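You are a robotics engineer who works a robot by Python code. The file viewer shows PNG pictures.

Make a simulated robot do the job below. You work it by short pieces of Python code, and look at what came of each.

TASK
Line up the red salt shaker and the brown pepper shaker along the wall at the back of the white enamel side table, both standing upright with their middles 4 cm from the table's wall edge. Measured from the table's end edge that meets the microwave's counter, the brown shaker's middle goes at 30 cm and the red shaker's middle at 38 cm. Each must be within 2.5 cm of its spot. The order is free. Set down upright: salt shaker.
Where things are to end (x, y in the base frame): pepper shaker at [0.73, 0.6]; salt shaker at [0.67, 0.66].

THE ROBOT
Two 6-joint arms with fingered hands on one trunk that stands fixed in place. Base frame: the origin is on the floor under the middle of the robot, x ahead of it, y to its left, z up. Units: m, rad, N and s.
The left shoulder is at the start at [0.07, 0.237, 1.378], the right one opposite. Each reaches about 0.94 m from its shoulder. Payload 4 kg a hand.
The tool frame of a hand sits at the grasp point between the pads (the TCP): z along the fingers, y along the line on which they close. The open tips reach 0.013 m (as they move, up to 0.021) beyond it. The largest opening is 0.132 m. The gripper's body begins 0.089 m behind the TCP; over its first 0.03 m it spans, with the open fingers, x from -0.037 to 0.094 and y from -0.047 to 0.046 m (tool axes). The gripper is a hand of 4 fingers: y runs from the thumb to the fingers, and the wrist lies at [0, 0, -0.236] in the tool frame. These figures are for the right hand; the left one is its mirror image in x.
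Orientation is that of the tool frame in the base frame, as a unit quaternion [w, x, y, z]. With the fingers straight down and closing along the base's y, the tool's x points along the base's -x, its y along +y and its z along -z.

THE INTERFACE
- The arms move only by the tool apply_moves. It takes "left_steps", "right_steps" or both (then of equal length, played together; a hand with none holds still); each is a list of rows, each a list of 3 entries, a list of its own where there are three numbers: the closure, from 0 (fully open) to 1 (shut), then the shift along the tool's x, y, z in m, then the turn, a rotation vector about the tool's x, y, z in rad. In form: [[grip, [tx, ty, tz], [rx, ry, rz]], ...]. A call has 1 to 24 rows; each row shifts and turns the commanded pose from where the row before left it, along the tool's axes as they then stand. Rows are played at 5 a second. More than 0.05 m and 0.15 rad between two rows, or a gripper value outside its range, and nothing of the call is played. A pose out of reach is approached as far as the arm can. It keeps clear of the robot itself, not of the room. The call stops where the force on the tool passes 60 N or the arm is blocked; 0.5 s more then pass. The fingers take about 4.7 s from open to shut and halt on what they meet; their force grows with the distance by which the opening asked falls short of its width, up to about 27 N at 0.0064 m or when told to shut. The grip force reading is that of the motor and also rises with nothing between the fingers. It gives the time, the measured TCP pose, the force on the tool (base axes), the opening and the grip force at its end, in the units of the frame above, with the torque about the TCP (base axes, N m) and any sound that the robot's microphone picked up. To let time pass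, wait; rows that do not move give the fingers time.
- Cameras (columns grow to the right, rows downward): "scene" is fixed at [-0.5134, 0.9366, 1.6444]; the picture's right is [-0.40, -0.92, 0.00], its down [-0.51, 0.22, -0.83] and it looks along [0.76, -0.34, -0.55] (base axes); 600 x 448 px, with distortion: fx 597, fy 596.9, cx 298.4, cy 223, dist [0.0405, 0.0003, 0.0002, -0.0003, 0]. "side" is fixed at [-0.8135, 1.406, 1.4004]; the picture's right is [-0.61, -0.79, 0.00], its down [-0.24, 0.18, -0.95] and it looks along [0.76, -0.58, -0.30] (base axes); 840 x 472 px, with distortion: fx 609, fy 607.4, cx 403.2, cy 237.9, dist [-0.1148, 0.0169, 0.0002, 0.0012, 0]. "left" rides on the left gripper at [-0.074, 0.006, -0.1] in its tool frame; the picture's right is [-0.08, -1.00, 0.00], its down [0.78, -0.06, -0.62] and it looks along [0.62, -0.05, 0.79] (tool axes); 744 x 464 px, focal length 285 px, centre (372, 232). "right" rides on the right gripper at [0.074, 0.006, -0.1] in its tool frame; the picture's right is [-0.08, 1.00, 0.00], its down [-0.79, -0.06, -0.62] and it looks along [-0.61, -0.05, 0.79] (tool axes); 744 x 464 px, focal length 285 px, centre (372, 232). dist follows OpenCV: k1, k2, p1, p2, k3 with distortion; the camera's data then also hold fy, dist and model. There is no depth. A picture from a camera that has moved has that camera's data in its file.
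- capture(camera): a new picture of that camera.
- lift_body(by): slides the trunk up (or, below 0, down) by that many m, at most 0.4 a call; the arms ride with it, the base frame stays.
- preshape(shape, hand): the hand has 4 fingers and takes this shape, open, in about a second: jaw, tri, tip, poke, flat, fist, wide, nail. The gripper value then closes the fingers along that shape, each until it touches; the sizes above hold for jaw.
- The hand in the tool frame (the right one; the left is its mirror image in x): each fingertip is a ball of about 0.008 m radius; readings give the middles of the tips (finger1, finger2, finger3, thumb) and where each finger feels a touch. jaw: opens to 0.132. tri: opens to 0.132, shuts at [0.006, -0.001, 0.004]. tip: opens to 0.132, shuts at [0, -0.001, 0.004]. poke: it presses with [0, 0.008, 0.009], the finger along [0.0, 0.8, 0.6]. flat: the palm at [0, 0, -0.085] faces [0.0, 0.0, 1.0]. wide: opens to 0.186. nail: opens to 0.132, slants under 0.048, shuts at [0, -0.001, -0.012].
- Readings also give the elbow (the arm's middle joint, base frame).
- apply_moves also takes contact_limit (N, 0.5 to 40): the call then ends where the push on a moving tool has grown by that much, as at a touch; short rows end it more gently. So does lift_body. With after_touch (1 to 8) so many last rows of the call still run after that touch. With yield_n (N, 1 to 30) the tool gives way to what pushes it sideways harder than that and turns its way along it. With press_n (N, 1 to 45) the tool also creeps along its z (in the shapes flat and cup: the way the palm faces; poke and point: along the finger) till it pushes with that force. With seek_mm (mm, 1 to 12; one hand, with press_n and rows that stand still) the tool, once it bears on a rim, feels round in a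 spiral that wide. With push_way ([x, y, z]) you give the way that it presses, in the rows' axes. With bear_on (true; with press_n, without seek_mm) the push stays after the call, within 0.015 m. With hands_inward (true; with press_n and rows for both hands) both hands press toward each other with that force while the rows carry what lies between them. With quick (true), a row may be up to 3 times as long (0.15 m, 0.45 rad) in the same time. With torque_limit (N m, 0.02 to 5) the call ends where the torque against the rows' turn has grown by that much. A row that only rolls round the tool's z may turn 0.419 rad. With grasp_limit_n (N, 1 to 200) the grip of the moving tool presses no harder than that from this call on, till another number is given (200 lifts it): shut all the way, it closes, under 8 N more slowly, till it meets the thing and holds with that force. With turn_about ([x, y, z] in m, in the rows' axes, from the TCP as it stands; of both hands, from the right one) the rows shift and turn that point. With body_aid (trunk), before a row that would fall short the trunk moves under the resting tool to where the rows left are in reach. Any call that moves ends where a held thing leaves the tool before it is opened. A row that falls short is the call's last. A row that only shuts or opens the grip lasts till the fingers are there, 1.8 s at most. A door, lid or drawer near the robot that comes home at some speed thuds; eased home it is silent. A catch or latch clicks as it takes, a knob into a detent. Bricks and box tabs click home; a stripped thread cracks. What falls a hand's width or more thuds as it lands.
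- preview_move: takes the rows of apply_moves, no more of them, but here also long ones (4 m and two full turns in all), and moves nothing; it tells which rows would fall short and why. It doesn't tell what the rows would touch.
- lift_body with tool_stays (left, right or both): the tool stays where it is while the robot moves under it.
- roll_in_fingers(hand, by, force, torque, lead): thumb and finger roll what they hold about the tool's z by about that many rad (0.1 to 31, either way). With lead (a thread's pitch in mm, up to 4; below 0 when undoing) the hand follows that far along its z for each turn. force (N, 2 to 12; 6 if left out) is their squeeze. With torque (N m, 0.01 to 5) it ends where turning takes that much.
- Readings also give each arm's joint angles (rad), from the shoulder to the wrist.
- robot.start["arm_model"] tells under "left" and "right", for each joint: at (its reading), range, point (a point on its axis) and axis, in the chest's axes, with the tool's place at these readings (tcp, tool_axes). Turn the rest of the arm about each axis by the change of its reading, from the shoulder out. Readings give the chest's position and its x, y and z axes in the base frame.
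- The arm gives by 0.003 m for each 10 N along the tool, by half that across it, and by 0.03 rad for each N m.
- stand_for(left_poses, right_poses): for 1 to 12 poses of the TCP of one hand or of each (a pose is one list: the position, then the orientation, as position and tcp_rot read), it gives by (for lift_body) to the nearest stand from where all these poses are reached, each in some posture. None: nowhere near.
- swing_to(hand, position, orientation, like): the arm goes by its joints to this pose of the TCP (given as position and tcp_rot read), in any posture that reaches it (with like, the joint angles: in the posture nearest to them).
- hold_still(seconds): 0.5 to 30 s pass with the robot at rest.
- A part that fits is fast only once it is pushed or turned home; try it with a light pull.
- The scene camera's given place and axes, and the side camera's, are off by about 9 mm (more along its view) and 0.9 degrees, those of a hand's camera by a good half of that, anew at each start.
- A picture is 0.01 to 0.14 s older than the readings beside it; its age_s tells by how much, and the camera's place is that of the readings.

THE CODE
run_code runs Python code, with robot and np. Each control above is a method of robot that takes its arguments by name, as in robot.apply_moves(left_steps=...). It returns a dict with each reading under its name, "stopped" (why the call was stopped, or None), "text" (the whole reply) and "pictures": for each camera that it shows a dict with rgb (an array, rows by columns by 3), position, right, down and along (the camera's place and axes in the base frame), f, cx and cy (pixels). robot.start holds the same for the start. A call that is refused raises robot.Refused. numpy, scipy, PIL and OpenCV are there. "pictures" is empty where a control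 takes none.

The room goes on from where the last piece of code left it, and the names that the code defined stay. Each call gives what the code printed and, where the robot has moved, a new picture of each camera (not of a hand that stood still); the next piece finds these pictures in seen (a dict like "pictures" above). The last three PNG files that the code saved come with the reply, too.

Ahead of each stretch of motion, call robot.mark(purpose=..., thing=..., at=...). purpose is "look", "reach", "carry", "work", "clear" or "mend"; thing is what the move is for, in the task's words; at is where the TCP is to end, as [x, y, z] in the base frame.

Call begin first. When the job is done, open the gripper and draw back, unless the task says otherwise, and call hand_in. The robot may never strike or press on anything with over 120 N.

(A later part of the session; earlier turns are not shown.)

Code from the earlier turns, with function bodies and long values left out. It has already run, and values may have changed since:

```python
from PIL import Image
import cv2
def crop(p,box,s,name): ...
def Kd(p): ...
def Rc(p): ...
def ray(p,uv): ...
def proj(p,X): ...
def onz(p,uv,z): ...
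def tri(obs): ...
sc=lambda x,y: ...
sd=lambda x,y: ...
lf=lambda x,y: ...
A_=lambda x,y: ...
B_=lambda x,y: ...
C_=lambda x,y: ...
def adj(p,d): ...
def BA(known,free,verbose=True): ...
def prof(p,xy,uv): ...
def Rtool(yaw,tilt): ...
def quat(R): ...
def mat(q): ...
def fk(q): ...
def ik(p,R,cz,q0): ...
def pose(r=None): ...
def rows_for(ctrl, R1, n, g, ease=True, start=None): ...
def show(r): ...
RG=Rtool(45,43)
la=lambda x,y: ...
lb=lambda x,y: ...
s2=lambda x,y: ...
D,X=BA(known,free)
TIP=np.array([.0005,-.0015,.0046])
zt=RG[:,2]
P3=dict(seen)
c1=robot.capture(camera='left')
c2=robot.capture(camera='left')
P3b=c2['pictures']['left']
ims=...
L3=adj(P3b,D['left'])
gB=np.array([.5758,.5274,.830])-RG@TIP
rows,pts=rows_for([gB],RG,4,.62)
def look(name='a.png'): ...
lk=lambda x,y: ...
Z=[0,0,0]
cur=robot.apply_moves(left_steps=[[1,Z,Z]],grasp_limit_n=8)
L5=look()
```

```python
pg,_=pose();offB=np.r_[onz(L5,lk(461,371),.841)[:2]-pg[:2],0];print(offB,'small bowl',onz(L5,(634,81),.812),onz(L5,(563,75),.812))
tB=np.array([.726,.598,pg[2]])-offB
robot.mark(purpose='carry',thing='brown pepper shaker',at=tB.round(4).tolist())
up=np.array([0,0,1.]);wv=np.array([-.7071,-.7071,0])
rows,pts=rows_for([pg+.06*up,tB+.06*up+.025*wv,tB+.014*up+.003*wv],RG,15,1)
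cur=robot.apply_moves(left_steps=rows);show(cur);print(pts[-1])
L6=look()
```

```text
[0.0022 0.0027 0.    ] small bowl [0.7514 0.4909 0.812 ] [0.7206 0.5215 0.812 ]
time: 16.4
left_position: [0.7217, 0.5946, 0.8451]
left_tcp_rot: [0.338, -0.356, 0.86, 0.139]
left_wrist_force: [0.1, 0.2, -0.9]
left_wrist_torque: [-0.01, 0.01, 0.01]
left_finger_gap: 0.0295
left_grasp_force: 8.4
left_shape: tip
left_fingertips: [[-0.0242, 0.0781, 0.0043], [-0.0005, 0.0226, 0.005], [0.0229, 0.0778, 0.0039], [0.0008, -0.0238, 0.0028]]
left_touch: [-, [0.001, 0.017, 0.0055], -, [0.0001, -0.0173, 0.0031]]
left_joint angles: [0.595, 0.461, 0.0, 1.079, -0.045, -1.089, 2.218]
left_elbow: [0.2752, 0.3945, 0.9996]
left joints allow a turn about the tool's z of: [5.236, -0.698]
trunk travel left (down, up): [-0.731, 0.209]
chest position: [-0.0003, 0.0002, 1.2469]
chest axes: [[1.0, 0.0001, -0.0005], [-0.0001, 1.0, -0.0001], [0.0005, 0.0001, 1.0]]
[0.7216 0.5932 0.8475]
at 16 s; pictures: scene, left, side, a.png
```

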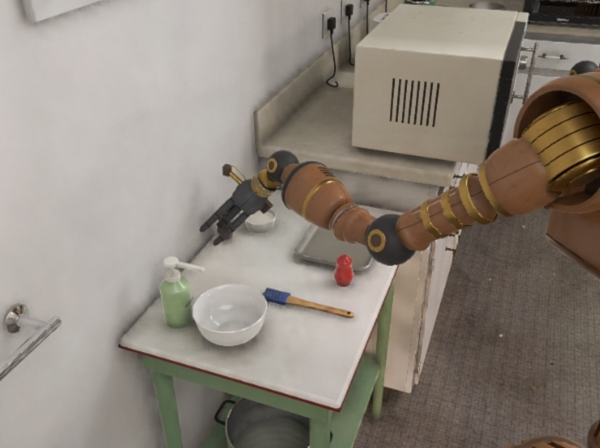

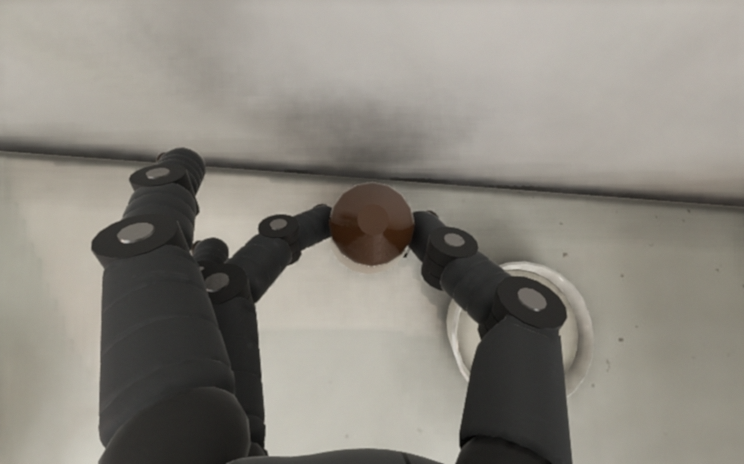

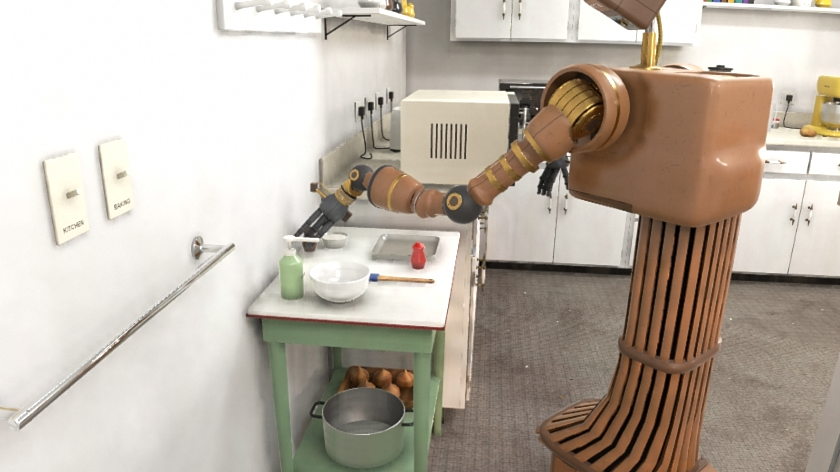

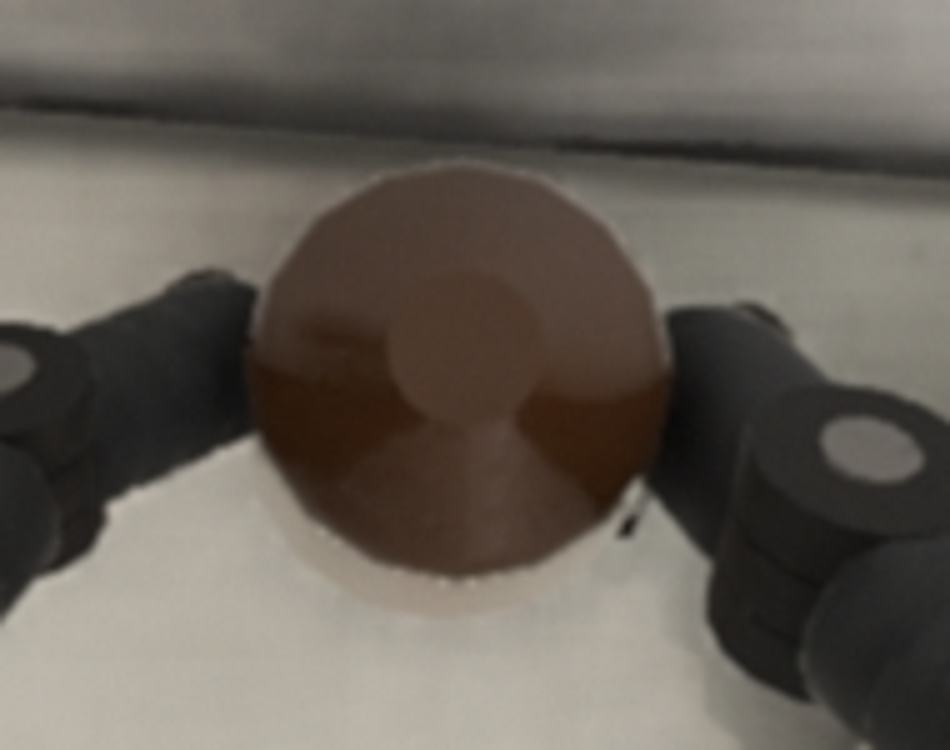

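```python
E=[onz(L6,a,.773) for a in[(5,153),lk(100,114),lk(800,168),(738,208)]]
ds=[float(np.dot(np.array([.726,.598,.773])-e,wv)) for e in E];print(E,ds)
if abs(np.mean(ds)-.04)<.008:
    rows,pts=rows_for([tB+(.04-np.mean(ds))*.5*wv-.003*up],RG,6,1,ease=False)
    cur=robot.apply_moves(left_steps=rows,contact_limit=2.5);show(cur);print(pts[-1])
    L7=look();crop(robot.capture(camera='side')['pictures']['side'],(270,190,370,270),10,'b.png')
```

```text
[array([0.5785, 0.8018, 0.773 ]), array([0.719 , 0.6625, 0.773 ]), array([0.79  , 0.5903, 0.773 ]), array([0.9526, 0.4231, 0.773 ])] [0.0398258853560698, 0.0406153519889048, 0.03981098712255082, 0.03649345323474942]
time: 19.0
left_position: [0.7239, 0.5939, 0.8335]
left_tcp_rot: [0.338, -0.356, 0.86, 0.139]
left_wrist_force: [0.0, -0.3, 0.4]
left_wrist_torque: [0.02, 0.03, -0.02]
left_finger_gap: 0.0295
left_grasp_force: 8.4
left_shape: tip
left_fingertips: [[-0.0242, 0.0781, 0.0043], [-0.0005, 0.0226, 0.005], [0.0229, 0.0778, 0.0039], [0.0008, -0.0238, 0.0028]]
left_touch: [-, [0.001, 0.0171, 0.0045], -, [0.0003, -0.0174, 0.0031]]
left_joint angles: [0.6, 0.45, 0.0, 1.035, -0.059, -1.051, 2.225]
left_elbow: [0.277, 0.394, 0.9968]
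left joints allow a turn about the tool's z of: [5.236, -0.698]
trunk travel left (down, up): [-0.73, 0.21]
chest position: [-0.0005, 0.0, 1.2469]
chest axes: [[1.0, 0.0001, -0.0003], [-0.0001, 1.0, 0.0], [0.0003, 0.0, 1.0]]
stopped in row 6 (left hand): the force on the tool changed by as much as was asked; the commanded pose now lies on the row's line, as far along as the tool got
[0.7235 0.595  0.8305]
at 19 s; pictures: scene, left, side, a.png, b.png
```

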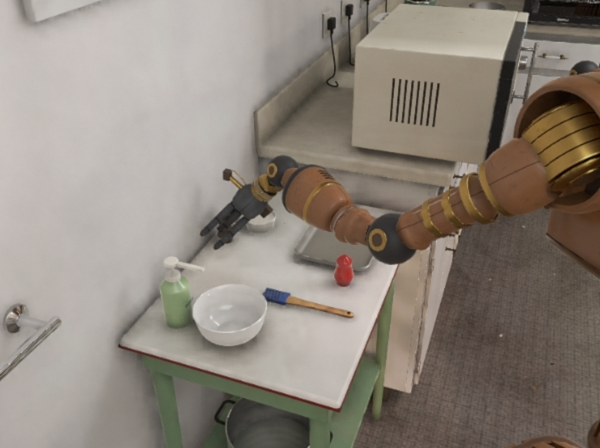

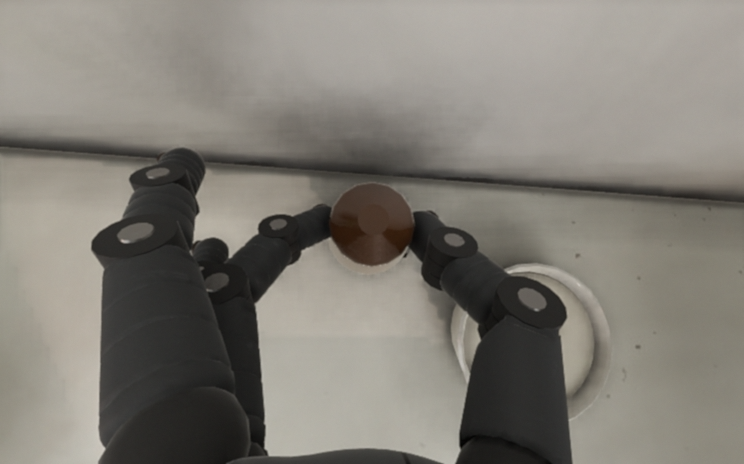

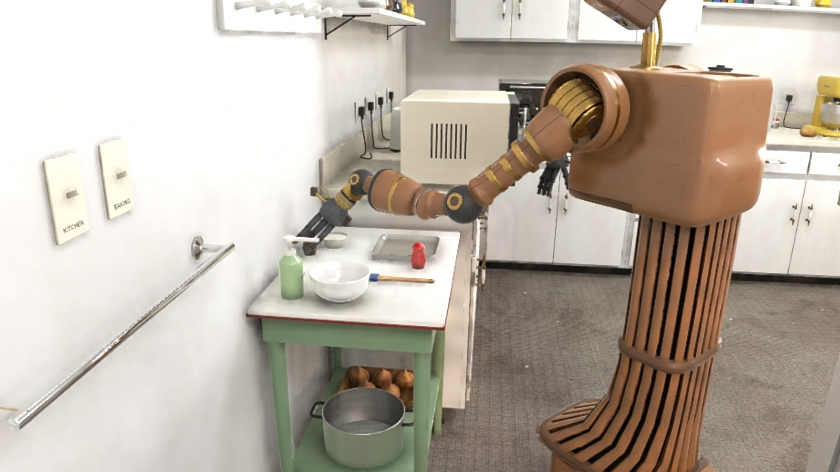

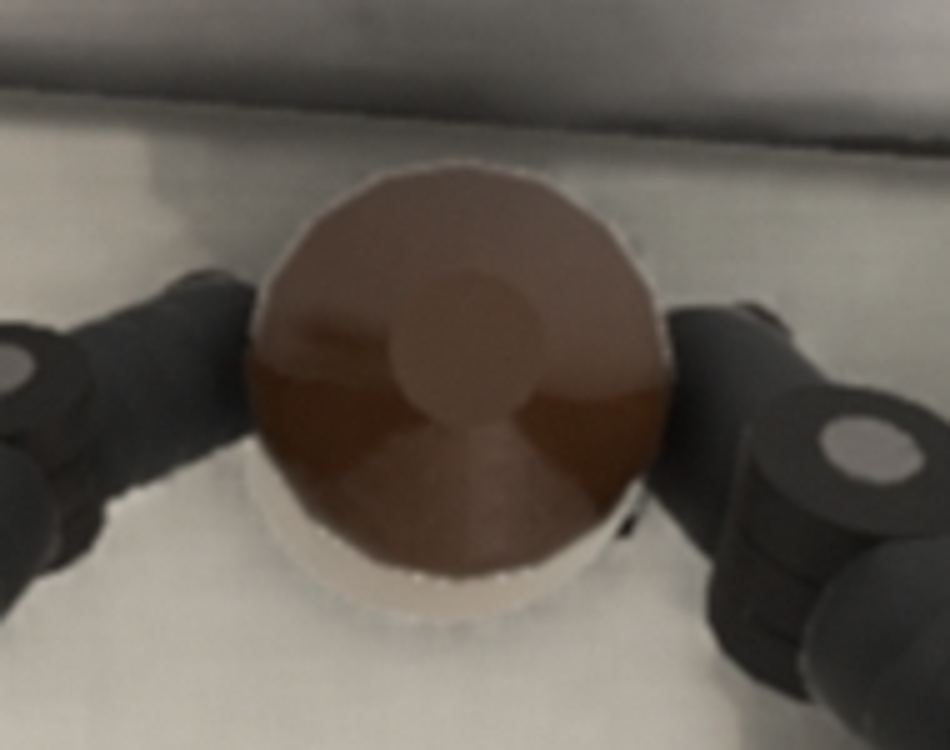

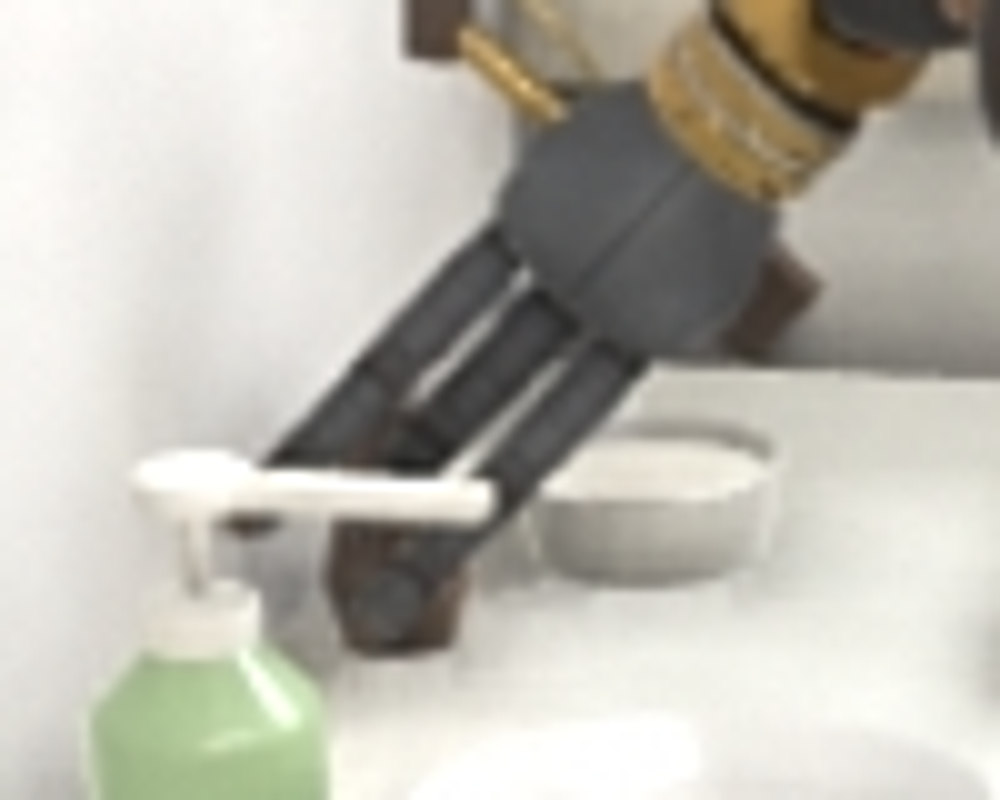

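```python
gR=np.array([.4437,.4032,.830])-RG@TIP
p,_=pose()
rows,pts=rows_for([p-.11*zt,gR+.09*up-.04*wv,gR+.048*up+.004*wv],RG,18,.54)
print(pts.round(3));pv=robot.preview_move(left_steps=rows)['text'];print(pv)
assert 'every row' in pv
robot.mark(purpose='clear',thing='brown pepper shaker',at=p.tolist())
cur=robot.apply_moves(left_steps=[[.56,Z,Z]]);print(cur['left_finger_gap'],cur['stopped'])
assert cur['left_finger_gap']>.05
L8=look('b.png')
robot.mark(purpose='reach',thing='red salt shaker',at=gR.round(4).tolist())
cur=robot.apply_moves(left_steps=rows);show(cur)
L9=look()
```

```text
[[0.72  0.59  0.839]
 [0.714 0.585 0.846]
 [0.704 0.577 0.855]
 [0.692 0.567 0.865]
 [0.675 0.555 0.874]
 [0.656 0.542 0.883]
 [0.635 0.528 0.891]
 [0.612 0.513 0.897]
 [0.587 0.498 0.901]
 [0.563 0.482 0.905]
 [0.539 0.467 0.906]
 [0.516 0.453 0.906]
 [0.495 0.44  0.904]
 [0.477 0.428 0.901]
 [0.461 0.418 0.897]
 [0.45  0.409 0.892]
 [0.442 0.403 0.886]
 [0.438 0.399 0.882]]
every row is in reach
left fingertips at the last pose, as now bent (base frame): [[0.396, 0.467, 0.894], [0.425, 0.416, 0.878], [0.373, 0.443, 0.863], [0.456, 0.383, 0.879]]
0.058 None
time: 25.3
left_position: [0.4381, 0.3978, 0.8829]
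left_tcp_rot: [0.34, -0.355, 0.86, 0.139]
left_wrist_force: [0.1, -0.2, 0.8]
left_wrist_torque: [0.03, 0.0, -0.03]
left_finger_gap: 0.0603
left_grasp_force: 0.1
left_shape: tip
left_fingertips: [[-0.023, 0.1034, -0.0134], [0.0008, 0.0379, 0.005], [0.0232, 0.1018, -0.0115], [0.0001, -0.0405, 0.0033]]
left_joint angles: [-0.241, 0.36, 0.0, 2.37, -0.244, -1.644, 2.452]
left_elbow: [0.0193, 0.3638, 0.9142]
left joints allow a turn about the tool's z of: [5.411, -0.524]
trunk travel left (down, up): [-0.73, 0.21]
chest position: [-0.0005, 0.0001, 1.247]
chest axes: [[1.0, 0.0001, -0.0004], [-0.0001, 1.0, 0.0], [0.0004, 0.0, 1.0]]
at 25 s; pictures: scene, left, side, b.png, a.png
```

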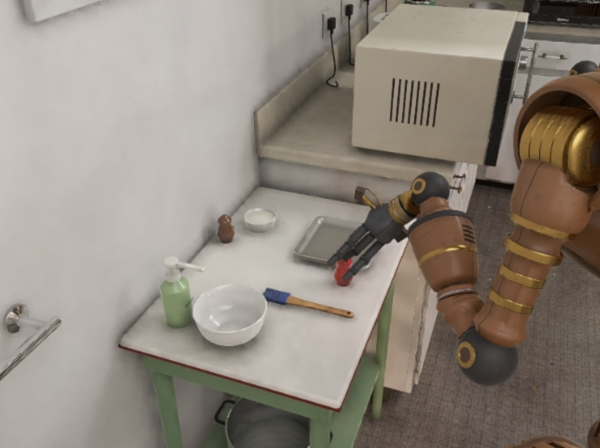

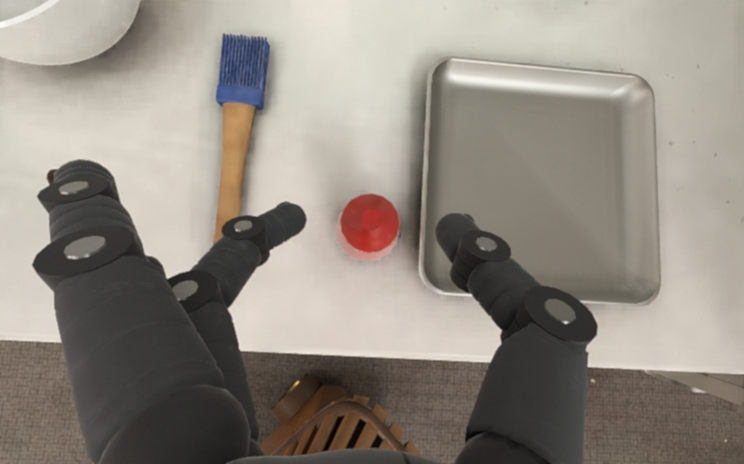

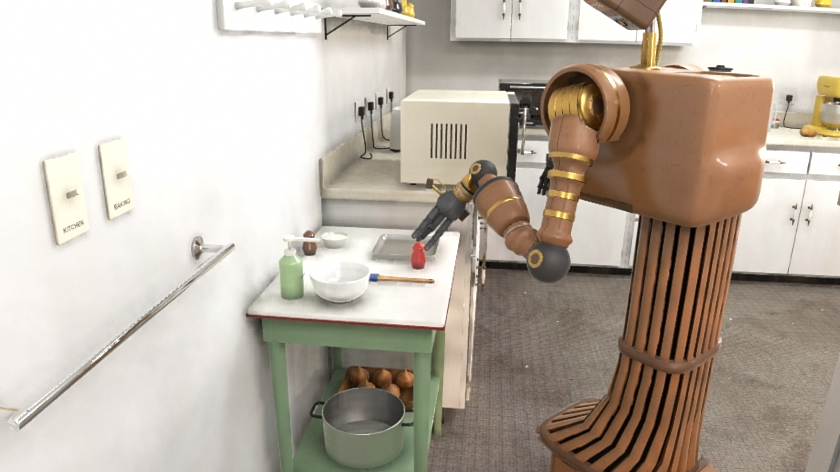

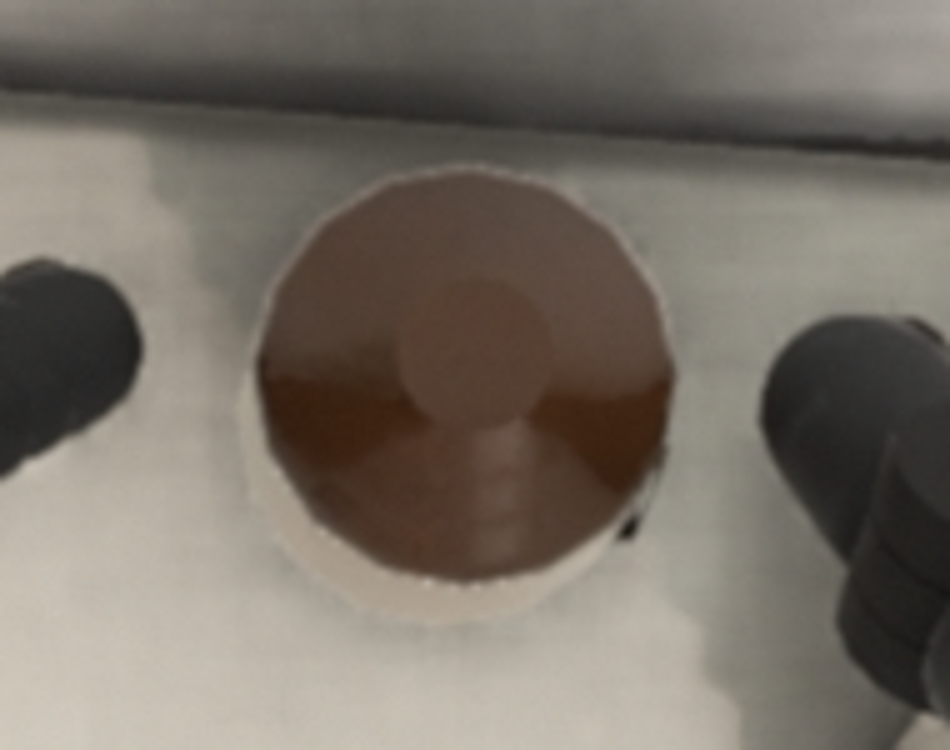

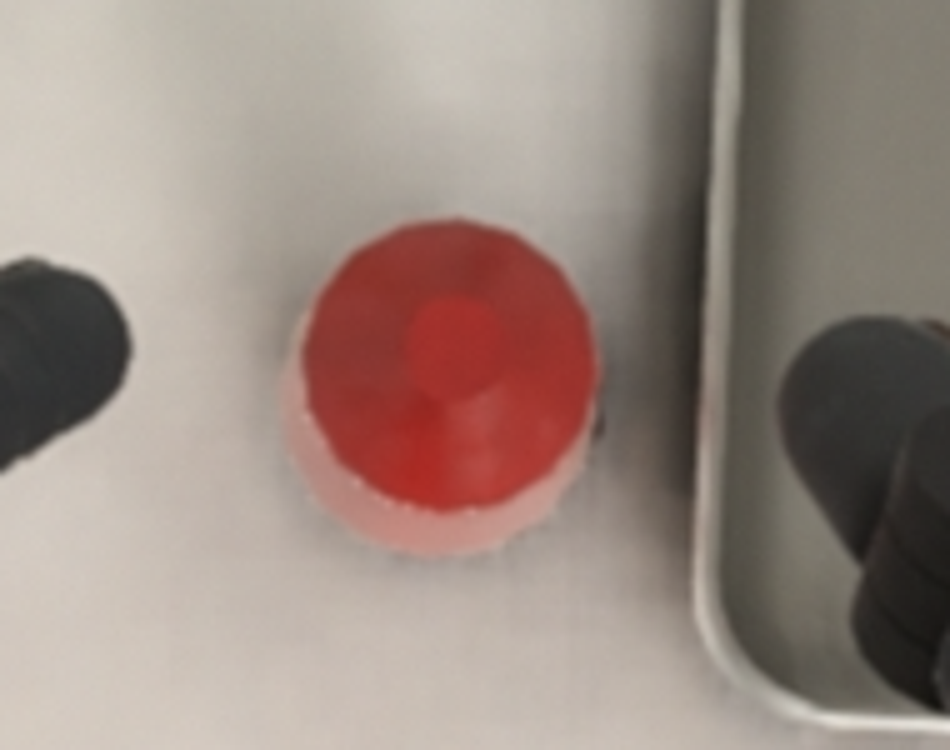

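```python
rx=onz(L9,lk(452,366),.841);print('red',rx,'brown now',onz(L8,lk(467,375),.841))
TIP=np.array([.0002,-.0005,.0042])
gR=np.array([rx[0],rx[1],.830])-RG@TIP
robot.mark(purpose='reach',thing='red salt shaker',at=gR.round(4).tolist())
rows,pts=rows_for([gR],RG,6,.6)
cur=robot.apply_moves(left_steps=rows);print(cur['left_position'],gR,cur['stopped'])
L10=look('b.png')
im=L10['rgb'].astype(float);m=((im[...,0]>1.9*im[...,1])&(im[...,0]>70)).astype(np.uint8);m[310:]=0
cn=max(cv2.findContours(m,cv2.RETR_EXTERNAL,cv2.CHAIN_APPROX_NONE)[0],key=cv2.contourArea);cc,rr=cv2.minEnclosingCircle(cn);print(cc,rr)
if not cur['stopped'] and np.hypot(cc[0]-372,cc[1]-224)<6:
    cur=robot.apply_moves(left_steps=[[1,Z,Z]],grasp_limit_n=8);show(cur);L11=look()
```

```text
red [0.4448 0.4026 0.841 ] brown now [0.7248 0.5954 0.841 ]
[0.4429, 0.4011, 0.8305] [0.4425 0.401  0.8332] None
(371.69573974609375, 223.15731811523438) 42.0135498046875
time: 28.8
left_position: [0.4429, 0.4011, 0.8305]
left_tcp_rot: [0.334, -0.359, 0.86, 0.144]
left_wrist_force: [-0.3, -0.7, -0.3]
left_mean force: [0.13, -0.05, 0.08]
left_wrist_torque: [-0.01, 0.01, 0.02]
left_finger_gap: 0.0298
left_grasp_force: 8.2
left_shape: tip
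left_fingertips: [[-0.0228, 0.0894, -0.0022], [-0.0001, 0.0224, 0.0052], [0.0233, 0.0893, -0.0019], [-0.0002, -0.0242, 0.0022]]
left_touch: [-, [0.0009, 0.0157, 0.0042], -, [-0.0007, -0.0174, 0.0039]]
left_joint angles: [-0.278, 0.298, 0.0, 2.248, -0.302, -1.497, 2.464]
left_elbow: [0.0045, 0.3431, 0.9088]
left joints allow a turn about the tool's z of: [5.411, -0.524]
trunk travel left (down, up): [-0.73, 0.21]
chest position: [-0.0005, 0.0, 1.2469]
chest axes: [[1.0, 0.0001, -0.0003], [-0.0001, 1.0, 0.0], [0.0003, 0.0, 1.0]]
at 29 s; pictures: scene, left, side, b.png, a.png
```

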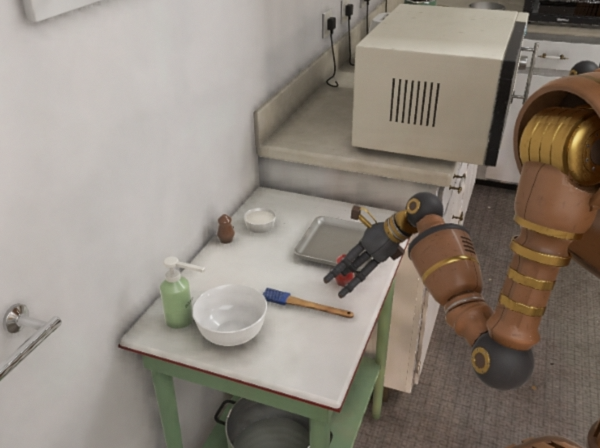

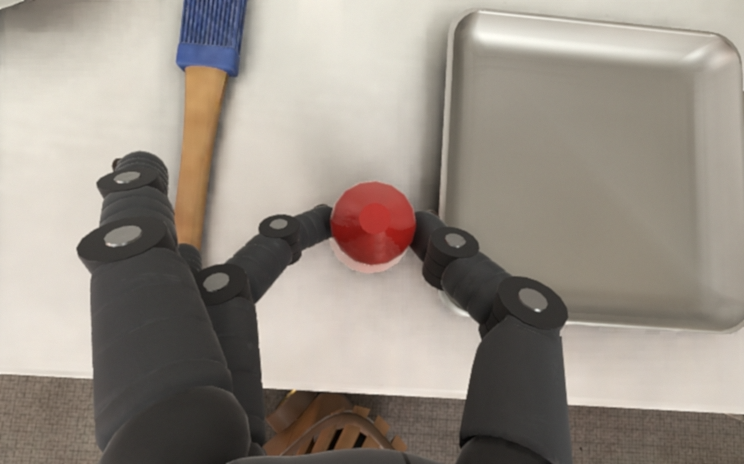

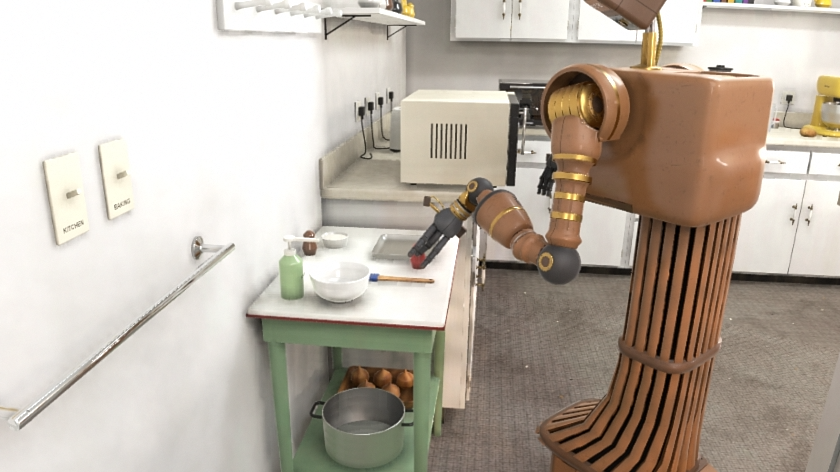

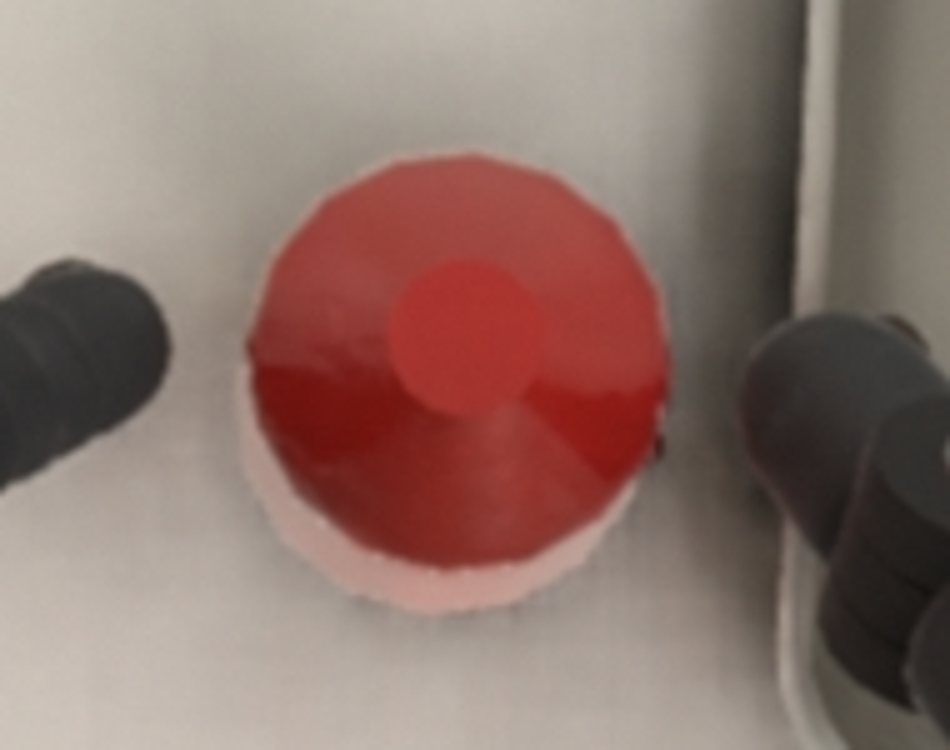

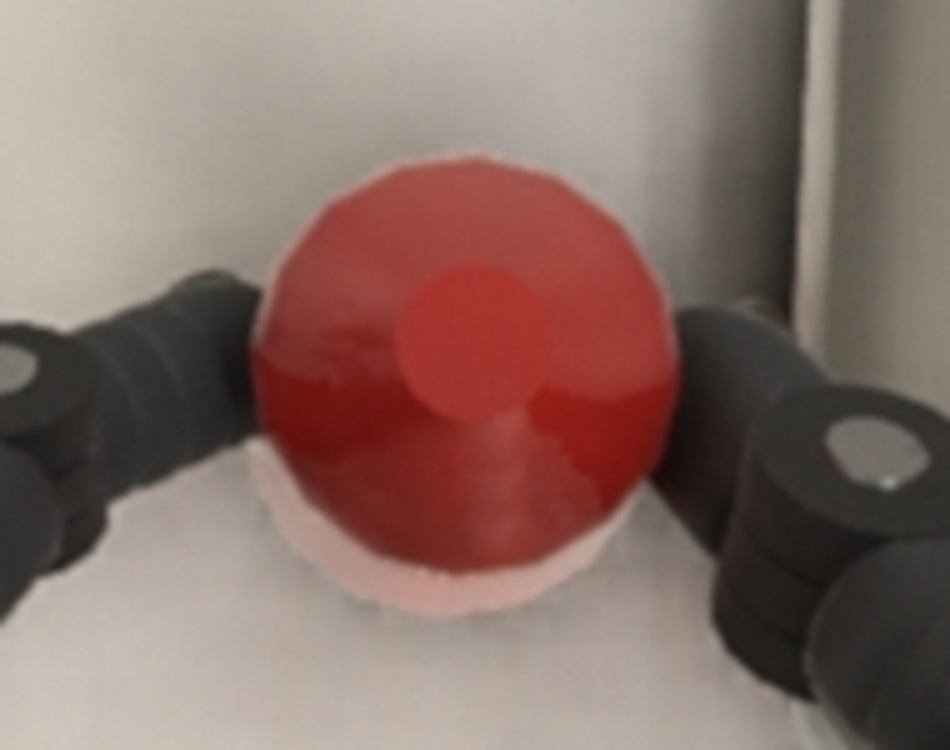

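```python
pg,Rg=pose();offR=np.r_[onz(L11,lk(467,366),.841)[:2]-pg[:2],0]
tR=np.array([.669,.6555,pg[2]])-offR
robot.mark(purpose='carry',thing='red salt shaker',at=tR.round(4).tolist())
rows,pts=rows_for([pg+.07*up,tR+.07*up+.03*wv,tR+.014*up+.002*wv],Rg,19,1)
pv=robot.preview_move(left_steps=rows)['text'];print(pv);assert 'every row' in pv
cur=robot.apply_moves(left_steps=rows);show(cur);print(pts[-1],offR)
L12=look()
```

```text
every row is in reach
left fingertips at the last pose, as now bent (base frame): [[0.614, 0.726, 0.864], [0.653, 0.67, 0.843], [0.59, 0.702, 0.833], [0.685, 0.637, 0.844]]
time: 33.1
left_position: [0.6656, 0.6525, 0.8471]
left_tcp_rot: [0.334, -0.359, 0.86, 0.144]
left_wrist_force: [0.7, -0.6, -1.2]
left_wrist_torque: [0.04, 0.01, -0.03]
left_finger_gap: 0.0298
left_grasp_force: 8.4
left_shape: tip
left_fingertips: [[-0.0229, 0.0773, 0.0033], [-0.0001, 0.0224, 0.0052], [0.0234, 0.0777, 0.0037], [-0.0002, -0.0242, 0.0022]]
left_touch: [-, [0.0009, 0.0168, 0.0049], -, [-0.0004, -0.0173, 0.0042]]
left_joint angles: [0.449, 0.628, 0.0, 1.201, 0.129, -1.096, 2.224]
left_elbow: [0.2258, 0.4461, 0.9972]
left joints allow a turn about the tool's z of: [5.236, -0.698]
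trunk travel left (down, up): [-0.73, 0.21]
chest position: [-0.0003, 0.0002, 1.2469]
chest axes: [[1.0, 0.0001, -0.0005], [-0.0001, 1.0, -0.0001], [0.0005, 0.0001, 1.0]]
[0.6662 0.6523 0.8445] [0.0014 0.0018 0.    ]
at 33 s; pictures: scene, left, side, a.png
```

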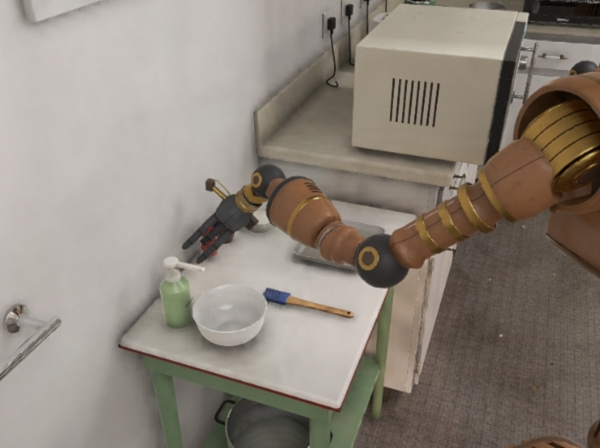

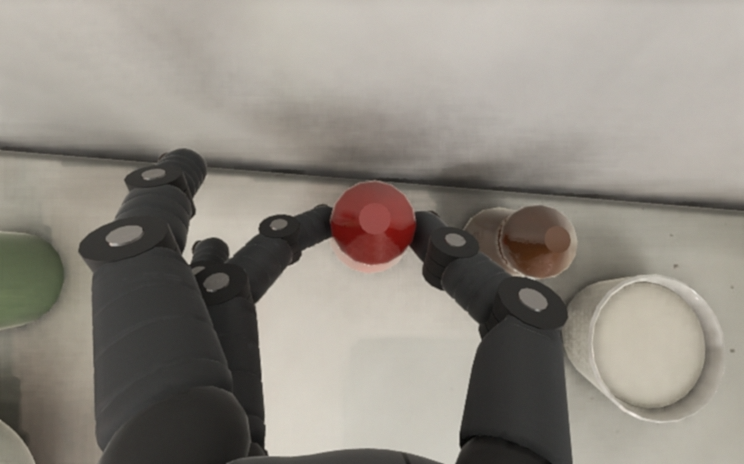

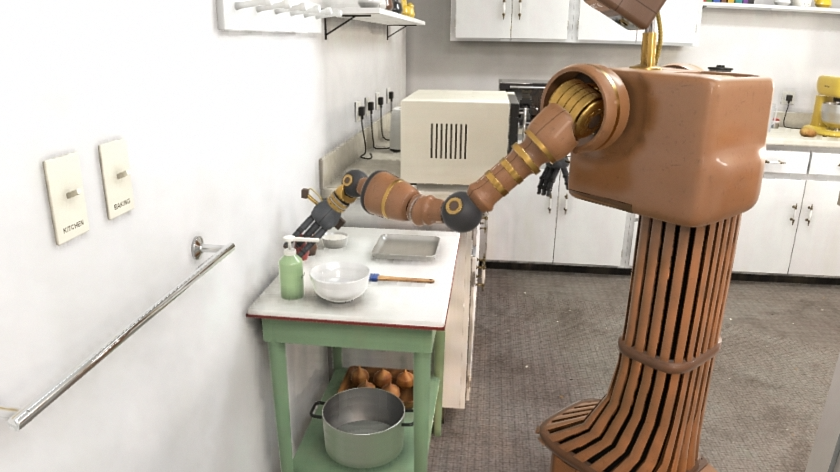

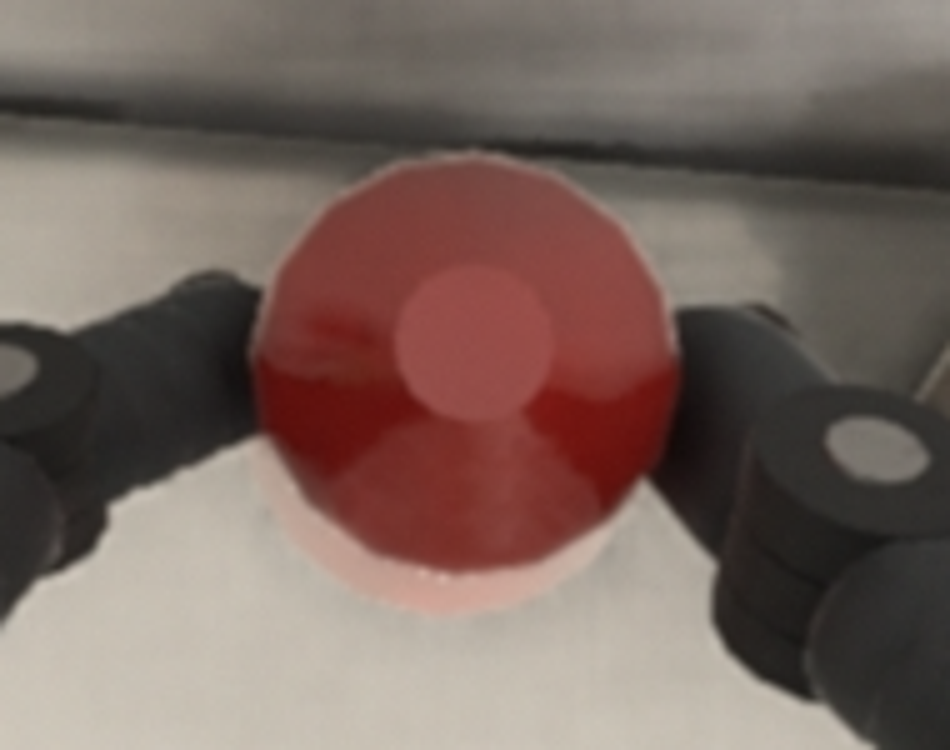

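```python
print('brown',onz(L12,(557,239),.856))
rows,pts=rows_for([tR-.003*up],Rg,6,1,ease=False)
cur=robot.apply_moves(left_steps=rows,contact_limit=2.5);show(cur);print(pts[-1])
L13=look()
```

```text
brown [0.7233 0.5966 0.856 ]
time: 34.9
left_position: [0.6682, 0.6525, 0.8333]
left_tcp_rot: [0.334, -0.359, 0.86, 0.144]
left_wrist_force: [0.7, -0.2, 0.5]
left_wrist_torque: [-0.02, 0.0, 0.03]
left_finger_gap: 0.03
left_grasp_force: 8.1
left_shape: tip
left_fingertips: [[-0.0229, 0.0773, 0.0033], [-0.0001, 0.0224, 0.0052], [0.0234, 0.0777, 0.0037], [-0.0002, -0.0242, 0.0022]]
left_touch: [-, [0.0002, 0.0167, 0.0053], -, [0.0003, -0.0174, 0.0041]]
left_joint angles: [0.454, 0.613, 0.0, 1.154, 0.115, -1.054, 2.22]
left_elbow: [0.2257, 0.4454, 0.9971]
left joints allow a turn about the tool's z of: [5.236, -0.698]
trunk travel left (down, up): [-0.73, 0.21]
chest position: [-0.0004, 0.0001, 1.2469]
chest axes: [[1.0, 0.0001, -0.0004], [-0.0001, 1.0, -0.0001], [0.0004, 0.0001, 1.0]]
stopped in row 6 (left hand): the force on the tool changed by as much as was asked; the commanded pose now lies on the row's line, as far along as the tool got
[0.6676 0.6537 0.8275]
at 35 s; pictures: scene, left, side, a.png
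```

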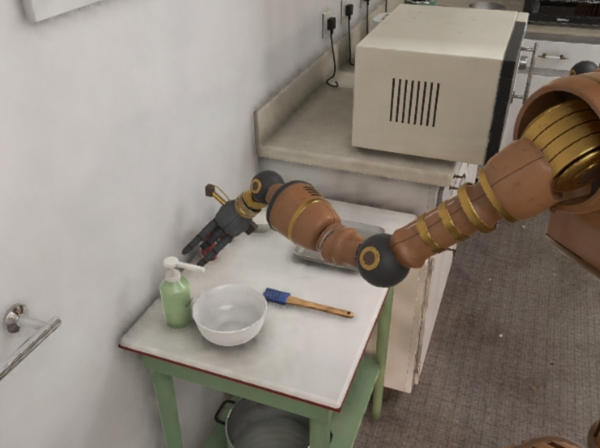

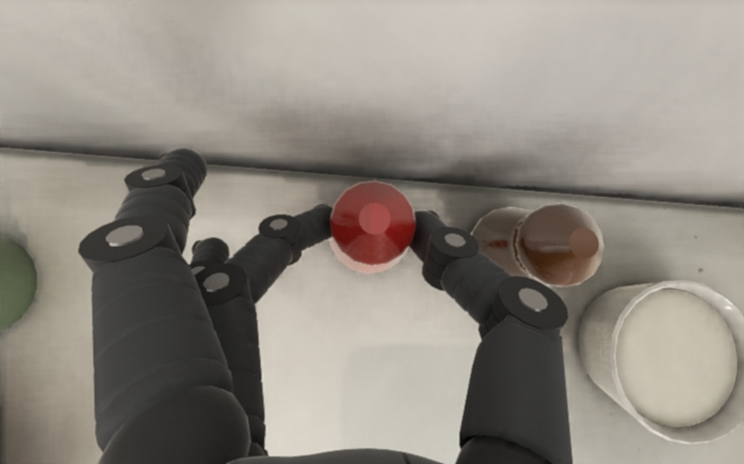

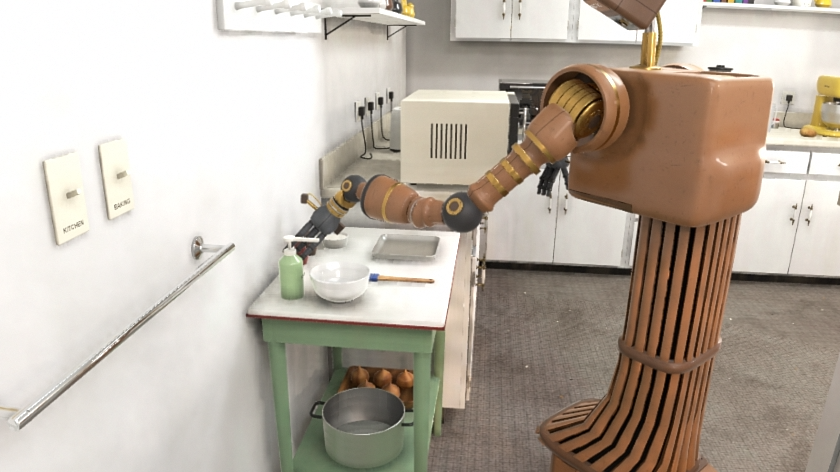

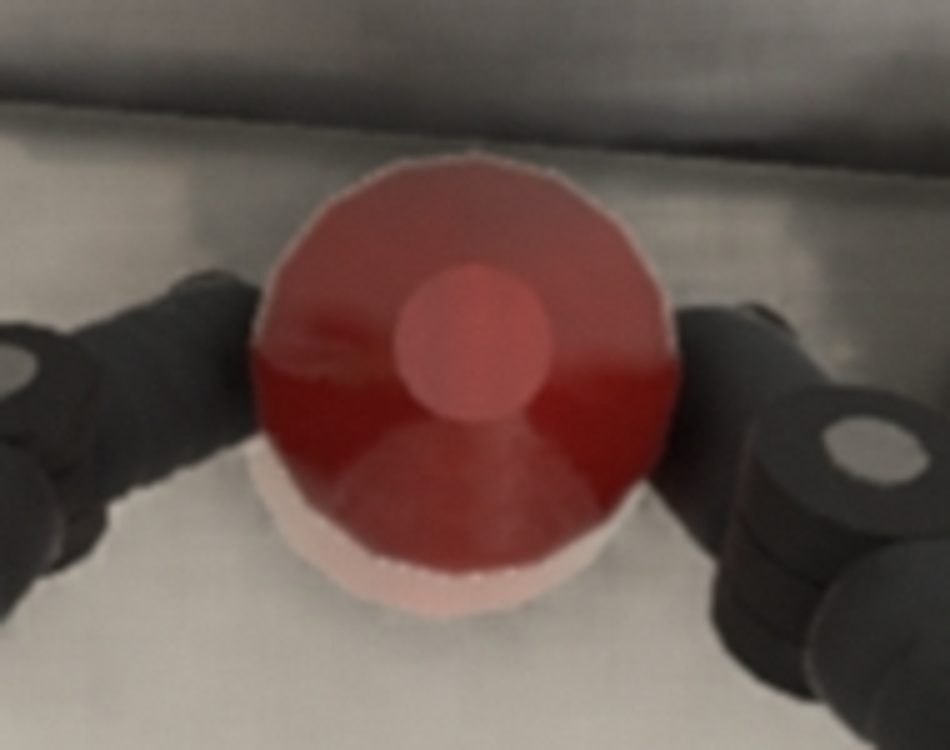

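```python
p,Rn=pose();end=p-.16*Rn[:,2]
robot.mark(purpose='clear',thing='red salt shaker',at=end.round(4).tolist())
rows,pts=rows_for([end],Rn,14,[.62]*6+[0.]*8)
cur=robot.apply_moves(left_steps=[[.62,Z,Z]]);print(cur['left_finger_gap'],cur['stopped'],cur.get('left_touch'))
assert cur['left_finger_gap']>.045
L14=look('b.png');Image.fromarray(L14['rgb']).save('a.png')
cur=robot.apply_moves(left_steps=rows);show(cur)
```

```text
0.0492 None None
time: 39.7
left_position: [0.5921, 0.575, 0.9478]
left_tcp_rot: [0.334, -0.359, 0.86, 0.144]
left_wrist_force: [0.3, -0.3, 0.0]
left_wrist_torque: [0.02, 0.0, 0.01]
left_finger_gap: 0.1313
left_grasp_force: 0.0
left_shape: tip
left_fingertips: [[-0.0223, 0.1018, -0.0124], [0.0002, 0.0738, 0.0055], [0.0231, 0.1035, -0.0117], [-0.0003, -0.0753, 0.0027]]
left_joint angles: [0.23, 0.803, 0.0, 1.805, 0.257, -1.501, 2.442]
left_elbow: [0.155, 0.4956, 1.0109]
left joints allow a turn about the tool's z of: [5.411, -0.524]
trunk travel left (down, up): [-0.73, 0.21]
chest position: [-0.0004, 0.0, 1.2469]
chest axes: [[1.0, 0.0001, -0.0004], [-0.0001, 1.0, 0.0], [0.0004, 0.0, 1.0]]
at 40 s; pictures: scene, left, side, b.png, a.png
```

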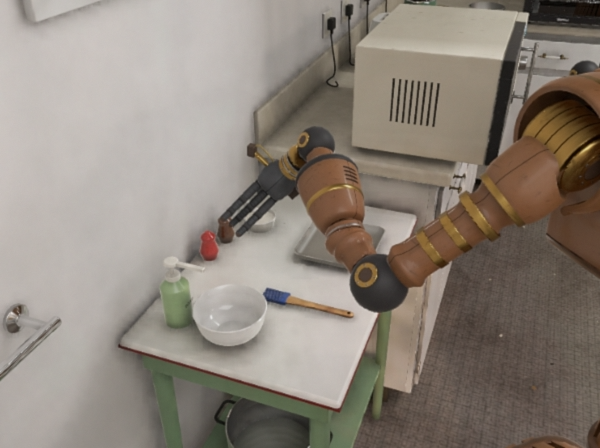

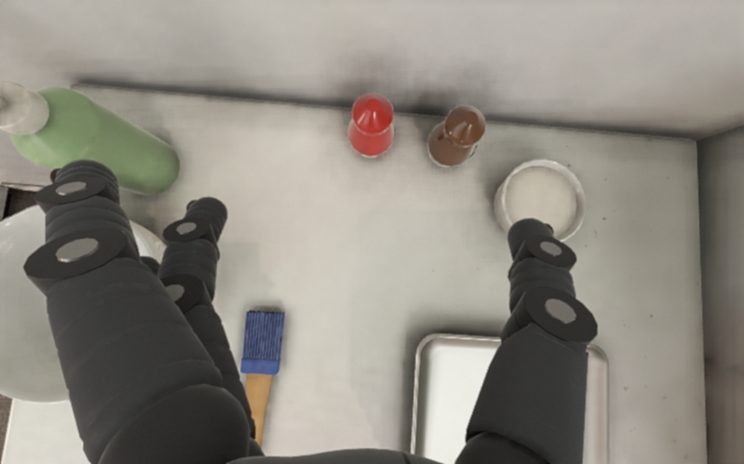

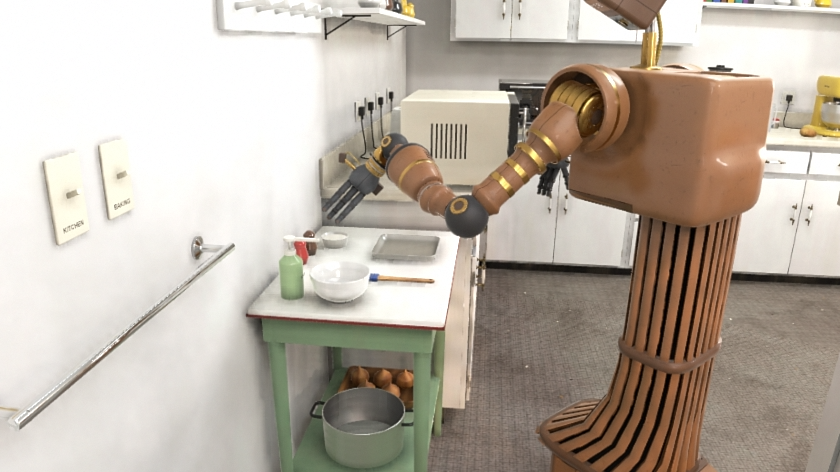

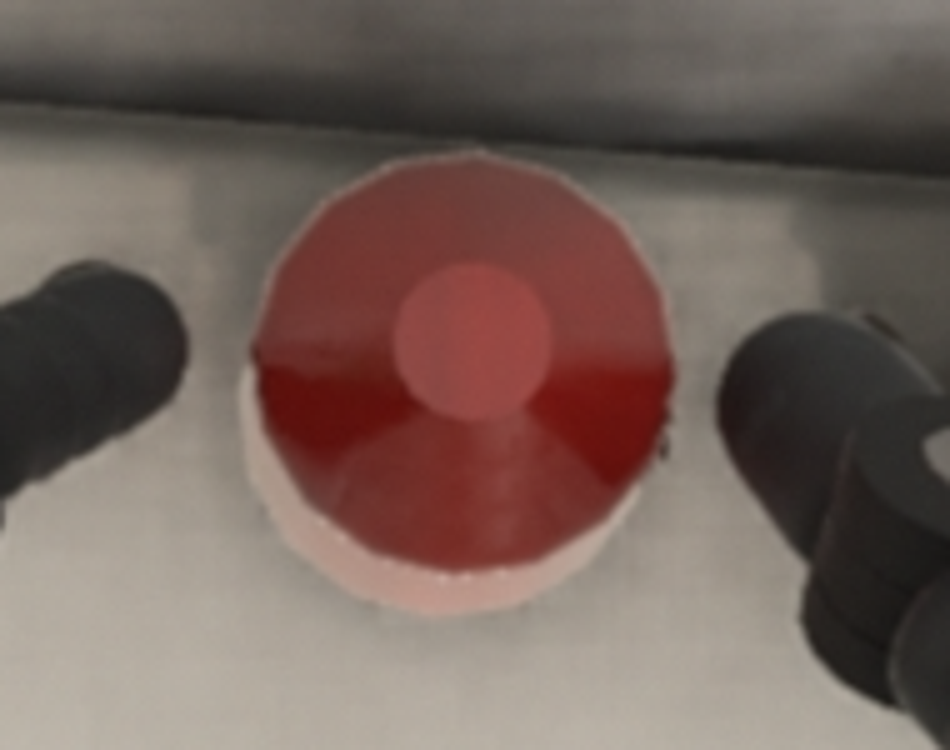

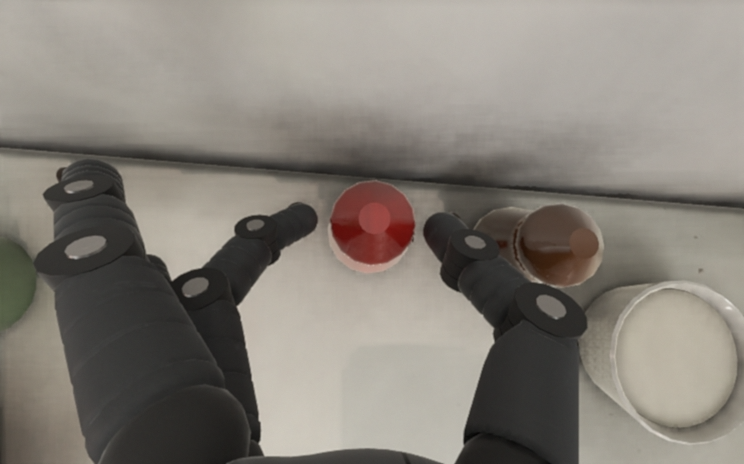

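```python
Lf=adj(seen['left'],D['left'])
c0=onz(Lf,(697,140),.773);c1=onz(Lf,(72,84),.773);uu=(c1-c0)/np.linalg.norm(c1-c0);ww=np.cross(up,uu)
for n,a in(('red',(372.5,104)),('brown',(467,116))):
    Y=onz(Lf,a,.856);print(n,Y,'from end',round(np.dot(Y-c0,uu),4),'from wall edge',round(np.dot(Y-c0,ww),4))
crop(robot.capture(camera='left')['pictures']['left'],(320,70,520,190),5,'a.png')
```

```text
red [0.6694 0.6547 0.856 ] from end 0.3816 from wall edge 0.0379
brown [0.7224 0.597  0.856 ] from end 0.3033 from wall edge 0.0408
at 40 s; pictures: a.png
```

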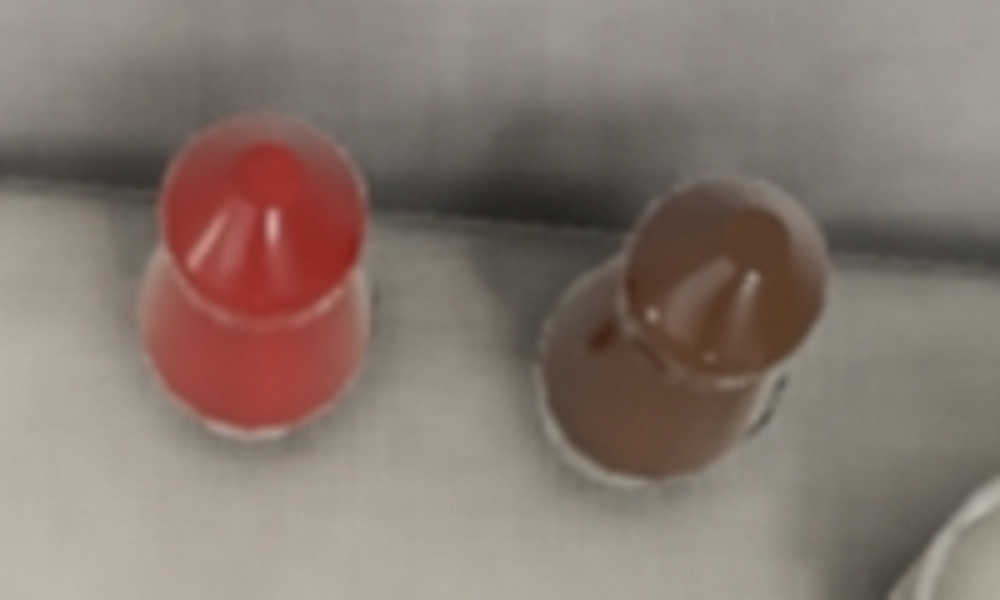

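Request:
hand_in()

```text
Handed in.
```

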